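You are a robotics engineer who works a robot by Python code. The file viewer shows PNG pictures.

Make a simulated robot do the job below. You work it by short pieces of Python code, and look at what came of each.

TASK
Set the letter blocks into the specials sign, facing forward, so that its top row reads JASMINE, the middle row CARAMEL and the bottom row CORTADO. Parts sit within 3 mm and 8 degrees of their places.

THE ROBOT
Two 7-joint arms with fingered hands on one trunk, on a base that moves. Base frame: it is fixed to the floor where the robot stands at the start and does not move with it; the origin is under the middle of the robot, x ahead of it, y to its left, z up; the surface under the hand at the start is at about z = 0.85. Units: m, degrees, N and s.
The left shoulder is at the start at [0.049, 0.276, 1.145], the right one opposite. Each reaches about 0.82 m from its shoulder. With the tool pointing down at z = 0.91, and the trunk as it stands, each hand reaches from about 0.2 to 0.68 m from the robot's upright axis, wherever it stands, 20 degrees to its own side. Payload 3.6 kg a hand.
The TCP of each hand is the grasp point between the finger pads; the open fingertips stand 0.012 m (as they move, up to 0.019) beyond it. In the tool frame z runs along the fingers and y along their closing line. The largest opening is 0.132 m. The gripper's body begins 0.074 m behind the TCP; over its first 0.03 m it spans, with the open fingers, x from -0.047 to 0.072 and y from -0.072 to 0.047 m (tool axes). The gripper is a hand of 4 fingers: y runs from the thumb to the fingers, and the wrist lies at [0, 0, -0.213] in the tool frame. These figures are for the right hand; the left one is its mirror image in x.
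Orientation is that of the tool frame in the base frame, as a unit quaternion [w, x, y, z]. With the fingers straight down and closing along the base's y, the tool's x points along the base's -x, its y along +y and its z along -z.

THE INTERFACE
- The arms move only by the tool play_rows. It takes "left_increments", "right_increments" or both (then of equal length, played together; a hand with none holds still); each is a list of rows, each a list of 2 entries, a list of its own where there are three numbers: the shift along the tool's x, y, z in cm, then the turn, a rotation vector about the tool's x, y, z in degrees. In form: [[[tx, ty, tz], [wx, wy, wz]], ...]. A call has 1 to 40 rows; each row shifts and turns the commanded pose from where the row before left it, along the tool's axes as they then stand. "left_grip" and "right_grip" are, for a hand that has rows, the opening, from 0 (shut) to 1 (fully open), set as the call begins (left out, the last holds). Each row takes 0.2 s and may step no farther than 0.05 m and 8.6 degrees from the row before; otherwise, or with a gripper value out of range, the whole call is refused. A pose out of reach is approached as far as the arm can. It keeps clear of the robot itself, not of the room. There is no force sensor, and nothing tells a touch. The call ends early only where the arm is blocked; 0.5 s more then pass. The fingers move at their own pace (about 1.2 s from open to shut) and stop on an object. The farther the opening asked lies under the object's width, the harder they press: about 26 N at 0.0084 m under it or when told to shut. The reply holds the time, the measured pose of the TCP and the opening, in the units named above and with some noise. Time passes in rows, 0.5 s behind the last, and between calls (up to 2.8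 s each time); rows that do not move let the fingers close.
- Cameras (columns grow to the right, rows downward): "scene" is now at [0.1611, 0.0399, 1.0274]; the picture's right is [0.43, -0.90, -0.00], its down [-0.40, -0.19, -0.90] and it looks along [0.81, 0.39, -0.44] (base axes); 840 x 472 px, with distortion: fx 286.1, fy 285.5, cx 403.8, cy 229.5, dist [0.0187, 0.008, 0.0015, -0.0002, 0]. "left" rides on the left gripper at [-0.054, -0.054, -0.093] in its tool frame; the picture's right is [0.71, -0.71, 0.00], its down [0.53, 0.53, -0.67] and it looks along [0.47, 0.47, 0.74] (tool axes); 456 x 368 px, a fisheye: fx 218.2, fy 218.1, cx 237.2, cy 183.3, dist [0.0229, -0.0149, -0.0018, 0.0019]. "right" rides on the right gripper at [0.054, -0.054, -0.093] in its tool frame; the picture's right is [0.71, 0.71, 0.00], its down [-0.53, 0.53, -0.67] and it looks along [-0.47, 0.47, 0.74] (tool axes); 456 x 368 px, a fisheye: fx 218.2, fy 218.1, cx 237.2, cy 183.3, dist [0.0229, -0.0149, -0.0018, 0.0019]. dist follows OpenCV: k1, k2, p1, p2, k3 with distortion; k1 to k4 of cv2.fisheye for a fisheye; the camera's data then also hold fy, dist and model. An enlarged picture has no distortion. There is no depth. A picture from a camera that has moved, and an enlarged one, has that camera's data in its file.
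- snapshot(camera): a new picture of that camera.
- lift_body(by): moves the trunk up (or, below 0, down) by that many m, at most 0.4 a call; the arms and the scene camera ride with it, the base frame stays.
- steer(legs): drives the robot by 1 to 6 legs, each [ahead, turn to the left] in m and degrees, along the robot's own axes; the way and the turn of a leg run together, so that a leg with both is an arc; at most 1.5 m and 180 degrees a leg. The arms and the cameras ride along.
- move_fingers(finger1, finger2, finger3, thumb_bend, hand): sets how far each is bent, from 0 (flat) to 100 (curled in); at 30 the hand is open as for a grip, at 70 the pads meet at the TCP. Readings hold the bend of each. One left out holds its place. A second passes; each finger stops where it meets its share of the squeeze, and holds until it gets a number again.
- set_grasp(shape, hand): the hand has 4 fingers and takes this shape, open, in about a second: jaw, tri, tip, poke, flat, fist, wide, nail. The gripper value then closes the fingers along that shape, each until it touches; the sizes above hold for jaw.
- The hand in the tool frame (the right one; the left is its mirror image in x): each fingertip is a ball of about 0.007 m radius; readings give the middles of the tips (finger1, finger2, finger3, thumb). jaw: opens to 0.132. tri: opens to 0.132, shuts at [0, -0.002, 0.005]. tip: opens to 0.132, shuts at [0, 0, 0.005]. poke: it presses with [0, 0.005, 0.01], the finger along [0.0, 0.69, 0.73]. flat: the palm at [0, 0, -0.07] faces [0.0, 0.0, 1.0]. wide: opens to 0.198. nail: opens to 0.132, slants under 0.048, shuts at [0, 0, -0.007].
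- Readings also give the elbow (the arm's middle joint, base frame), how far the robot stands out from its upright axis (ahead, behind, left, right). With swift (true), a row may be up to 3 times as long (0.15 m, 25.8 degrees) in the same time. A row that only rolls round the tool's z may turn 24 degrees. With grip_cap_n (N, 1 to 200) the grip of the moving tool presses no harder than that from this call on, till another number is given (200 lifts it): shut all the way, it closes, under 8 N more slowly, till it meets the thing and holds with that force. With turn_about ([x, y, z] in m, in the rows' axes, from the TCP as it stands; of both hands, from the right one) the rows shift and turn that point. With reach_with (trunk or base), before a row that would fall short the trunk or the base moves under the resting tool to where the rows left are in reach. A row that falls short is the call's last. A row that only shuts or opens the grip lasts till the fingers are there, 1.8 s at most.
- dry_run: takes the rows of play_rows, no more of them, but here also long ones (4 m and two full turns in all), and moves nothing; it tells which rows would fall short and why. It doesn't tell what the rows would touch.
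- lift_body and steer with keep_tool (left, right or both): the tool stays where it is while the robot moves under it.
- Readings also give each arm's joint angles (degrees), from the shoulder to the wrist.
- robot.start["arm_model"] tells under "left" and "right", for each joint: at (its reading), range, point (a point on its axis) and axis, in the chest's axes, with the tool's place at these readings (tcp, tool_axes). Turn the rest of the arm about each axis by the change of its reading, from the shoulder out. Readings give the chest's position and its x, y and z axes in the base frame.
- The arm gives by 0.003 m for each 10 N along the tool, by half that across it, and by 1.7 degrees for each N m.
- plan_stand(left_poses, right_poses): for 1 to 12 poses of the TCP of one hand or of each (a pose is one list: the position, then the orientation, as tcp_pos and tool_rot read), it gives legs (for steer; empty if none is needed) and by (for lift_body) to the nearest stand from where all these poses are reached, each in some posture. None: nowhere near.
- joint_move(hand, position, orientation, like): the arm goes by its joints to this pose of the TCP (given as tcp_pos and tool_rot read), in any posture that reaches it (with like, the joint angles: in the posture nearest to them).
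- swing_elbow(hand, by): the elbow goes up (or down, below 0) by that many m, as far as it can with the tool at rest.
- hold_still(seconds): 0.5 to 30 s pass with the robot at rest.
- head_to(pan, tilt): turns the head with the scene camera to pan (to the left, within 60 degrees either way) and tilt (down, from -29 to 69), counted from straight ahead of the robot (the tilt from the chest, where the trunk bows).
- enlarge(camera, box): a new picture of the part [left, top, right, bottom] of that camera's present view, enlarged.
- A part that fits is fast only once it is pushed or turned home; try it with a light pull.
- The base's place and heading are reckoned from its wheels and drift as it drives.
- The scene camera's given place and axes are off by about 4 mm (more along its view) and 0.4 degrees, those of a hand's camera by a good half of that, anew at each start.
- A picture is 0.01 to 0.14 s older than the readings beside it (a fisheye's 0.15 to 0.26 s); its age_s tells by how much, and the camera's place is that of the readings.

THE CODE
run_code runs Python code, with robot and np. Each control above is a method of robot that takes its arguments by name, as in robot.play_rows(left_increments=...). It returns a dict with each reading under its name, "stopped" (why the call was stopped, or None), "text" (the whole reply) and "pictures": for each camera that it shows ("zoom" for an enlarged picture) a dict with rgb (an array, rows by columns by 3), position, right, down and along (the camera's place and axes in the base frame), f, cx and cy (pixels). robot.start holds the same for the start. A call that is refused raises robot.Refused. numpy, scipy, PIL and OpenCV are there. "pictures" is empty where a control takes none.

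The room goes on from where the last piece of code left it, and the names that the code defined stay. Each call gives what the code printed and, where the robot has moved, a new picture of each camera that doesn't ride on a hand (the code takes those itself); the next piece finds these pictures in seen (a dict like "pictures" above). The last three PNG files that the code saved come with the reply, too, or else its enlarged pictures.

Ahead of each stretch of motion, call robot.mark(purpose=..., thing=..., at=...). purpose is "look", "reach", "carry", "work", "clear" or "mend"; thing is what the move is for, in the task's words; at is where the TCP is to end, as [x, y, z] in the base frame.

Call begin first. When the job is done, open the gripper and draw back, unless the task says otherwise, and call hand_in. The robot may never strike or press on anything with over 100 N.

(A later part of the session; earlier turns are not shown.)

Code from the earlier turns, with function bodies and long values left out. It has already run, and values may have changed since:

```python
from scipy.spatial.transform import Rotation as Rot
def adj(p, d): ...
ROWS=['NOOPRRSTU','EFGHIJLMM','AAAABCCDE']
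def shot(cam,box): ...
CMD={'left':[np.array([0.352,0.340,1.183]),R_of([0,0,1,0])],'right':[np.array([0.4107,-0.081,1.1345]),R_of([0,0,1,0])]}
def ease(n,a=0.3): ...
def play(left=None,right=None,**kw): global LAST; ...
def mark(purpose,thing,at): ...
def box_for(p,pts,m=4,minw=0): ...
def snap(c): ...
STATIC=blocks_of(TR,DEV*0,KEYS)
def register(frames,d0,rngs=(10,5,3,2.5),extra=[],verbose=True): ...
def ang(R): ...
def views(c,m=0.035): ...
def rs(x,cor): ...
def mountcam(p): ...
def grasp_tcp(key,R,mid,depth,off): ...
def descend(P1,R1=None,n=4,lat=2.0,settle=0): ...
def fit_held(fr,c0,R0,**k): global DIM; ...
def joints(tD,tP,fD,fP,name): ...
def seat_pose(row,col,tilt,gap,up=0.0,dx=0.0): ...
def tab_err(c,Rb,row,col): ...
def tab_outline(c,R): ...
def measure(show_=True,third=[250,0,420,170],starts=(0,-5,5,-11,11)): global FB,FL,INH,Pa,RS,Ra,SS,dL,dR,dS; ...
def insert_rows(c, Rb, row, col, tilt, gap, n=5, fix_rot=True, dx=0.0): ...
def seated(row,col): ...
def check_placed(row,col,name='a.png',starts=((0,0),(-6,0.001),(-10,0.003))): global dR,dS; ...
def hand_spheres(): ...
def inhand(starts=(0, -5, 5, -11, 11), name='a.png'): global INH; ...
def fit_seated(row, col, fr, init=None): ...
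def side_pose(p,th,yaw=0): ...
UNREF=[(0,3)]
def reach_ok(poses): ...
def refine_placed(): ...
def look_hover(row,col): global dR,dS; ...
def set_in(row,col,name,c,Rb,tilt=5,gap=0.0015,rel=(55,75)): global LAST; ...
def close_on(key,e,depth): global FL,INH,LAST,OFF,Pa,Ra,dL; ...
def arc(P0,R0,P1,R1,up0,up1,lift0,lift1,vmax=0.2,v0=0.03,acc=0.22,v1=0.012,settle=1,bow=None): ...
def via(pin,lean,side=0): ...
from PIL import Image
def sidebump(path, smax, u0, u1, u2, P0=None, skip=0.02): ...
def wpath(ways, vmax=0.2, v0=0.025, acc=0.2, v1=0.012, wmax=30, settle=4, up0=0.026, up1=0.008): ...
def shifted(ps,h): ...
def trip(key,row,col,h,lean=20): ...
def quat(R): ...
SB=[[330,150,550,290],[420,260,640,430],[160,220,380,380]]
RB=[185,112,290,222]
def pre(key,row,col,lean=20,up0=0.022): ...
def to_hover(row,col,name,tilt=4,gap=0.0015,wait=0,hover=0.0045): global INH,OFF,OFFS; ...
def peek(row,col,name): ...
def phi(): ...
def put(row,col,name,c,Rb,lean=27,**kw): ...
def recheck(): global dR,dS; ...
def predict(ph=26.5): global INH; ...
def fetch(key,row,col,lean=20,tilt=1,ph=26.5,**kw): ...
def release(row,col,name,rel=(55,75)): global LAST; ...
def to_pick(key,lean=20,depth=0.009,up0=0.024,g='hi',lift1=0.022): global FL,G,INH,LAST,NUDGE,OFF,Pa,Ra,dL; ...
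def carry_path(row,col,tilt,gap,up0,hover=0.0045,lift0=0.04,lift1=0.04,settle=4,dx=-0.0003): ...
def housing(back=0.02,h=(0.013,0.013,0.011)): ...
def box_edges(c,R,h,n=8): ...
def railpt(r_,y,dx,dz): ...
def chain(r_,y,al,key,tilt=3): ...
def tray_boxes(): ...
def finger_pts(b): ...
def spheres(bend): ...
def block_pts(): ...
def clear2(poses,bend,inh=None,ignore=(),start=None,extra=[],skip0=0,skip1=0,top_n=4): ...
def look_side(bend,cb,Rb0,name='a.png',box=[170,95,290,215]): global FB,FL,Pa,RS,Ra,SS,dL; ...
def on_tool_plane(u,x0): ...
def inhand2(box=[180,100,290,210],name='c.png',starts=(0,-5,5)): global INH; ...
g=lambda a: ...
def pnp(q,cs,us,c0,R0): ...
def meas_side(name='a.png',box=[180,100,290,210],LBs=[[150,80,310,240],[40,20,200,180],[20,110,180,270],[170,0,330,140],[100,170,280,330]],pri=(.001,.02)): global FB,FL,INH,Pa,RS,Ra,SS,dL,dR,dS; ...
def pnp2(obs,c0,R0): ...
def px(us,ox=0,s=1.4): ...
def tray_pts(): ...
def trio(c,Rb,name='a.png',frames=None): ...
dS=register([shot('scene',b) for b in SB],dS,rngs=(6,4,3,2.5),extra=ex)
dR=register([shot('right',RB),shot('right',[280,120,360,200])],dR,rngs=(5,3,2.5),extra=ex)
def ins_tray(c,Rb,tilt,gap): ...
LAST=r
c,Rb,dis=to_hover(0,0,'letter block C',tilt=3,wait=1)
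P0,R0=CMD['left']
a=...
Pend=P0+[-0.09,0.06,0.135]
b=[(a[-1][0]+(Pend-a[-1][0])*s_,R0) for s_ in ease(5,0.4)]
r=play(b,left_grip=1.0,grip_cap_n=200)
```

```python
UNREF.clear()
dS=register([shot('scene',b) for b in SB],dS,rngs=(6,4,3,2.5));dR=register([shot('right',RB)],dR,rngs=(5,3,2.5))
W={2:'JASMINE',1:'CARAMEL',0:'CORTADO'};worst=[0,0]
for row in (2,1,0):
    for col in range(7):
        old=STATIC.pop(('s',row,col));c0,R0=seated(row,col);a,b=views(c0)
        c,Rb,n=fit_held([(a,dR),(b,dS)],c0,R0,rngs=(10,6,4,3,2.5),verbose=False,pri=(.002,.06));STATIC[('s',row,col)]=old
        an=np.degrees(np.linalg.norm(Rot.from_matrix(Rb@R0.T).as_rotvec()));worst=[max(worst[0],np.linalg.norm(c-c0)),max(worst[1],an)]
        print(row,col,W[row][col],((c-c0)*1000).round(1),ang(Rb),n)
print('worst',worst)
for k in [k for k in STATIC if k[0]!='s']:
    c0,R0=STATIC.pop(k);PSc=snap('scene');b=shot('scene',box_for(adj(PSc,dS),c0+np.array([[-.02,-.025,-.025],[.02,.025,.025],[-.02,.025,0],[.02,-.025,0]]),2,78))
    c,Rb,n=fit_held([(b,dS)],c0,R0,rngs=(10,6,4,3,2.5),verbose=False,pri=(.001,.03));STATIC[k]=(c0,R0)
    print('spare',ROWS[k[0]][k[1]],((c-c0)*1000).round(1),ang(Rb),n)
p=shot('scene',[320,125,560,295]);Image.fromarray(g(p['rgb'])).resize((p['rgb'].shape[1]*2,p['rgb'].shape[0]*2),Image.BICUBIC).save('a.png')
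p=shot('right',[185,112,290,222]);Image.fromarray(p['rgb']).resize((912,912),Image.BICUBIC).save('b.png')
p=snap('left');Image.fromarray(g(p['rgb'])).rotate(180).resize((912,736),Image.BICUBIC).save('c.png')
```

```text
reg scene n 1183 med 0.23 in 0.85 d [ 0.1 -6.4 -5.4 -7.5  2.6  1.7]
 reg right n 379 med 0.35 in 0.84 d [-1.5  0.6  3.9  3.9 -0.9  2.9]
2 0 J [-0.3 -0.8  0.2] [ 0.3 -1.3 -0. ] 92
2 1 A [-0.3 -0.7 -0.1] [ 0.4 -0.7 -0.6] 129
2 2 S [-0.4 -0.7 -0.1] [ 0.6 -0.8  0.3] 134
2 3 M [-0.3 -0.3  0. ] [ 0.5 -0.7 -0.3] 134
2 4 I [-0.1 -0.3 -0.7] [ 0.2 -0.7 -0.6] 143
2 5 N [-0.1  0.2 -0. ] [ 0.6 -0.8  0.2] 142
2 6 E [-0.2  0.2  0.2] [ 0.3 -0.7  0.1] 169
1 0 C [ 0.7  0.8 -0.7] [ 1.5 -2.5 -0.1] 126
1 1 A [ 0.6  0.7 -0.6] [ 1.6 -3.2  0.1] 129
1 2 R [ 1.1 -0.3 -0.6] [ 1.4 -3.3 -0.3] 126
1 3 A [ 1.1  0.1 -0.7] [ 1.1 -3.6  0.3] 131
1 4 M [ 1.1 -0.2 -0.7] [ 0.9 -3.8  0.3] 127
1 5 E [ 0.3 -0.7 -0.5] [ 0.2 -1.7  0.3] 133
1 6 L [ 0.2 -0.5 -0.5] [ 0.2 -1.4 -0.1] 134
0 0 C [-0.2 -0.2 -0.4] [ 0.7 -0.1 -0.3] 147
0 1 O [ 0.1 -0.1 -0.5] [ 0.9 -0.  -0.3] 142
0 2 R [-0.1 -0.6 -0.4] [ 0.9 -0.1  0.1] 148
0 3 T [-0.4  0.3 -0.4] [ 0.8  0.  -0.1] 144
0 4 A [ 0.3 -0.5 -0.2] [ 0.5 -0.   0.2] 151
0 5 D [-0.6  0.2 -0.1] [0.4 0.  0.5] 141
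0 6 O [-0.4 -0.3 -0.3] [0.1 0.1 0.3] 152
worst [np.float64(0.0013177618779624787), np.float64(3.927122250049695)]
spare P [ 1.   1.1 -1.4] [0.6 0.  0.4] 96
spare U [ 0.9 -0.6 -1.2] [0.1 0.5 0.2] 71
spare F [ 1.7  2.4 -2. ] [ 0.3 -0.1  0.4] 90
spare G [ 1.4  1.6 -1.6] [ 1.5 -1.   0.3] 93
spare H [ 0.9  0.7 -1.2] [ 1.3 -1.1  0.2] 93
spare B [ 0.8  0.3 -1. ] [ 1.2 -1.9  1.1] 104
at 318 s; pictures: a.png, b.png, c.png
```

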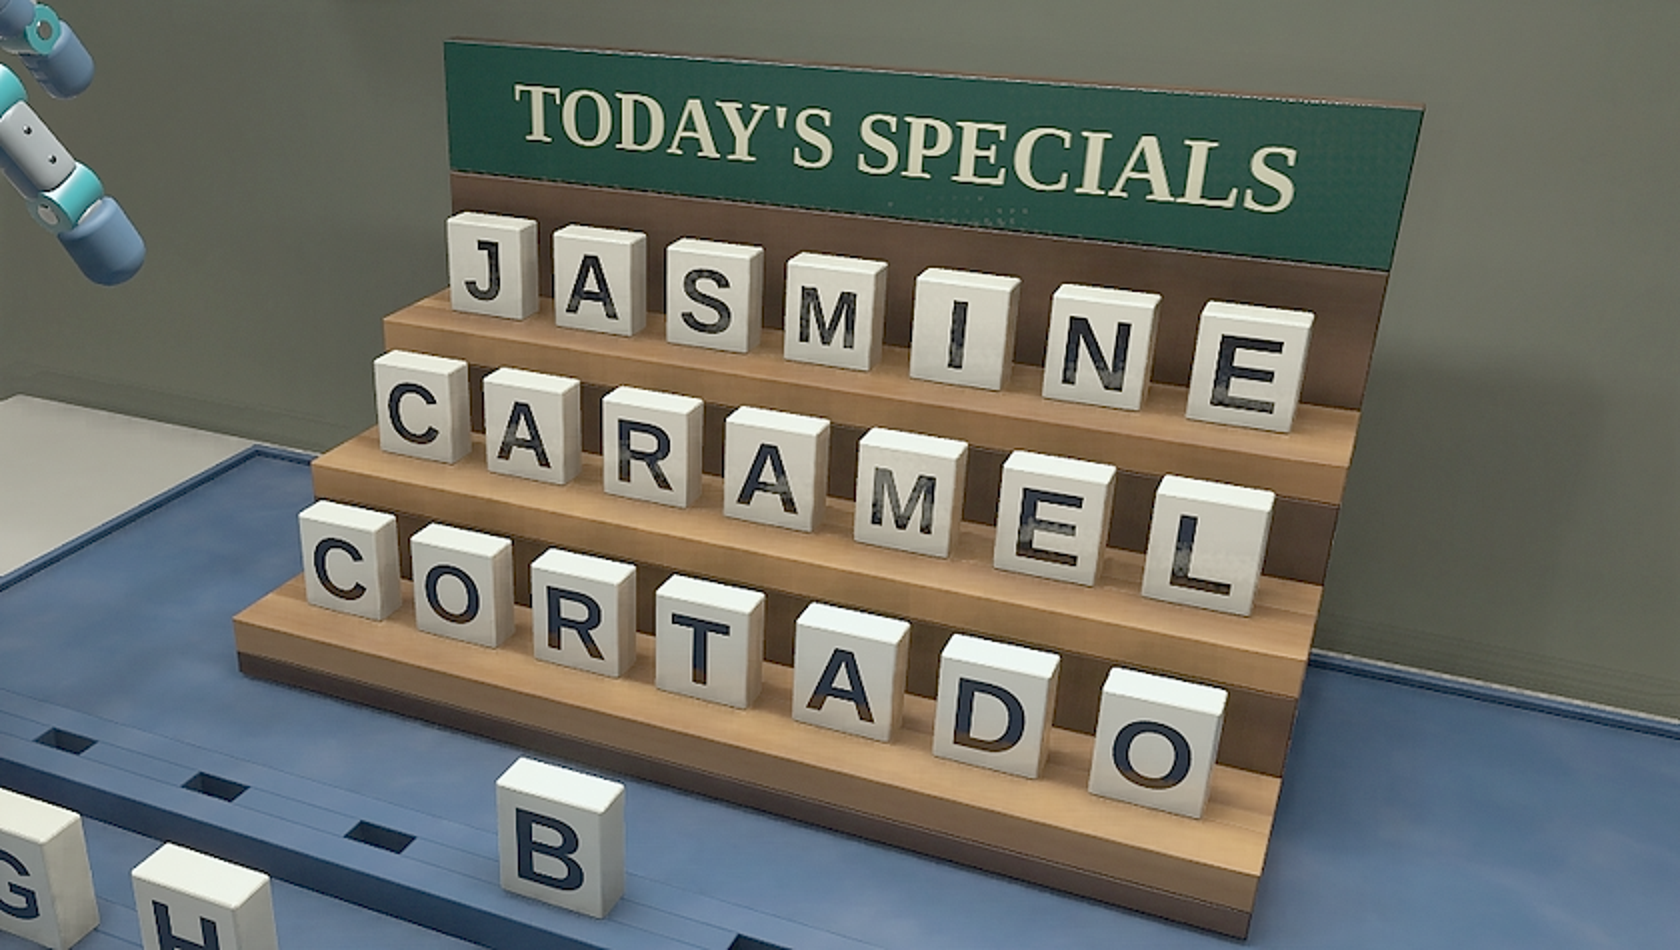

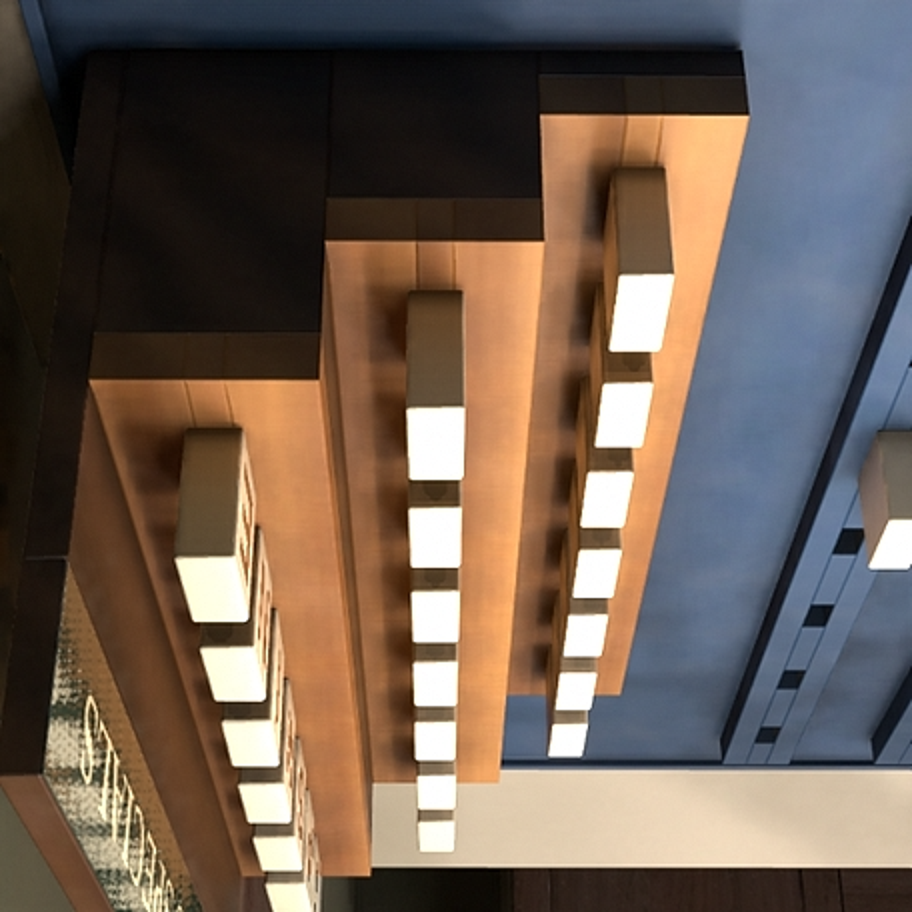

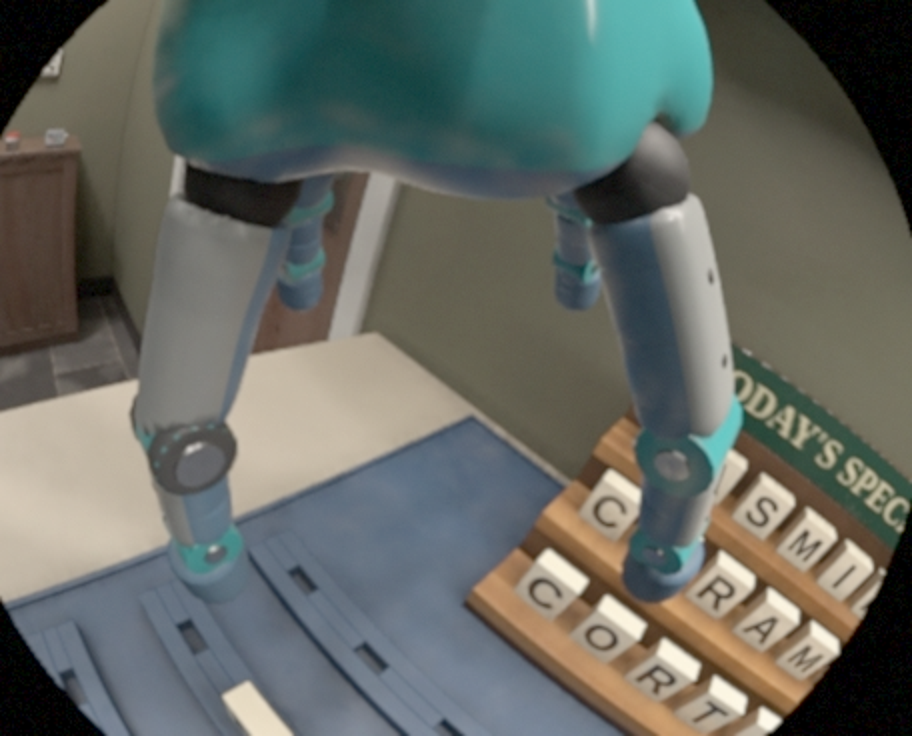

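Request:
hand_in()

```text
Handed in.
```

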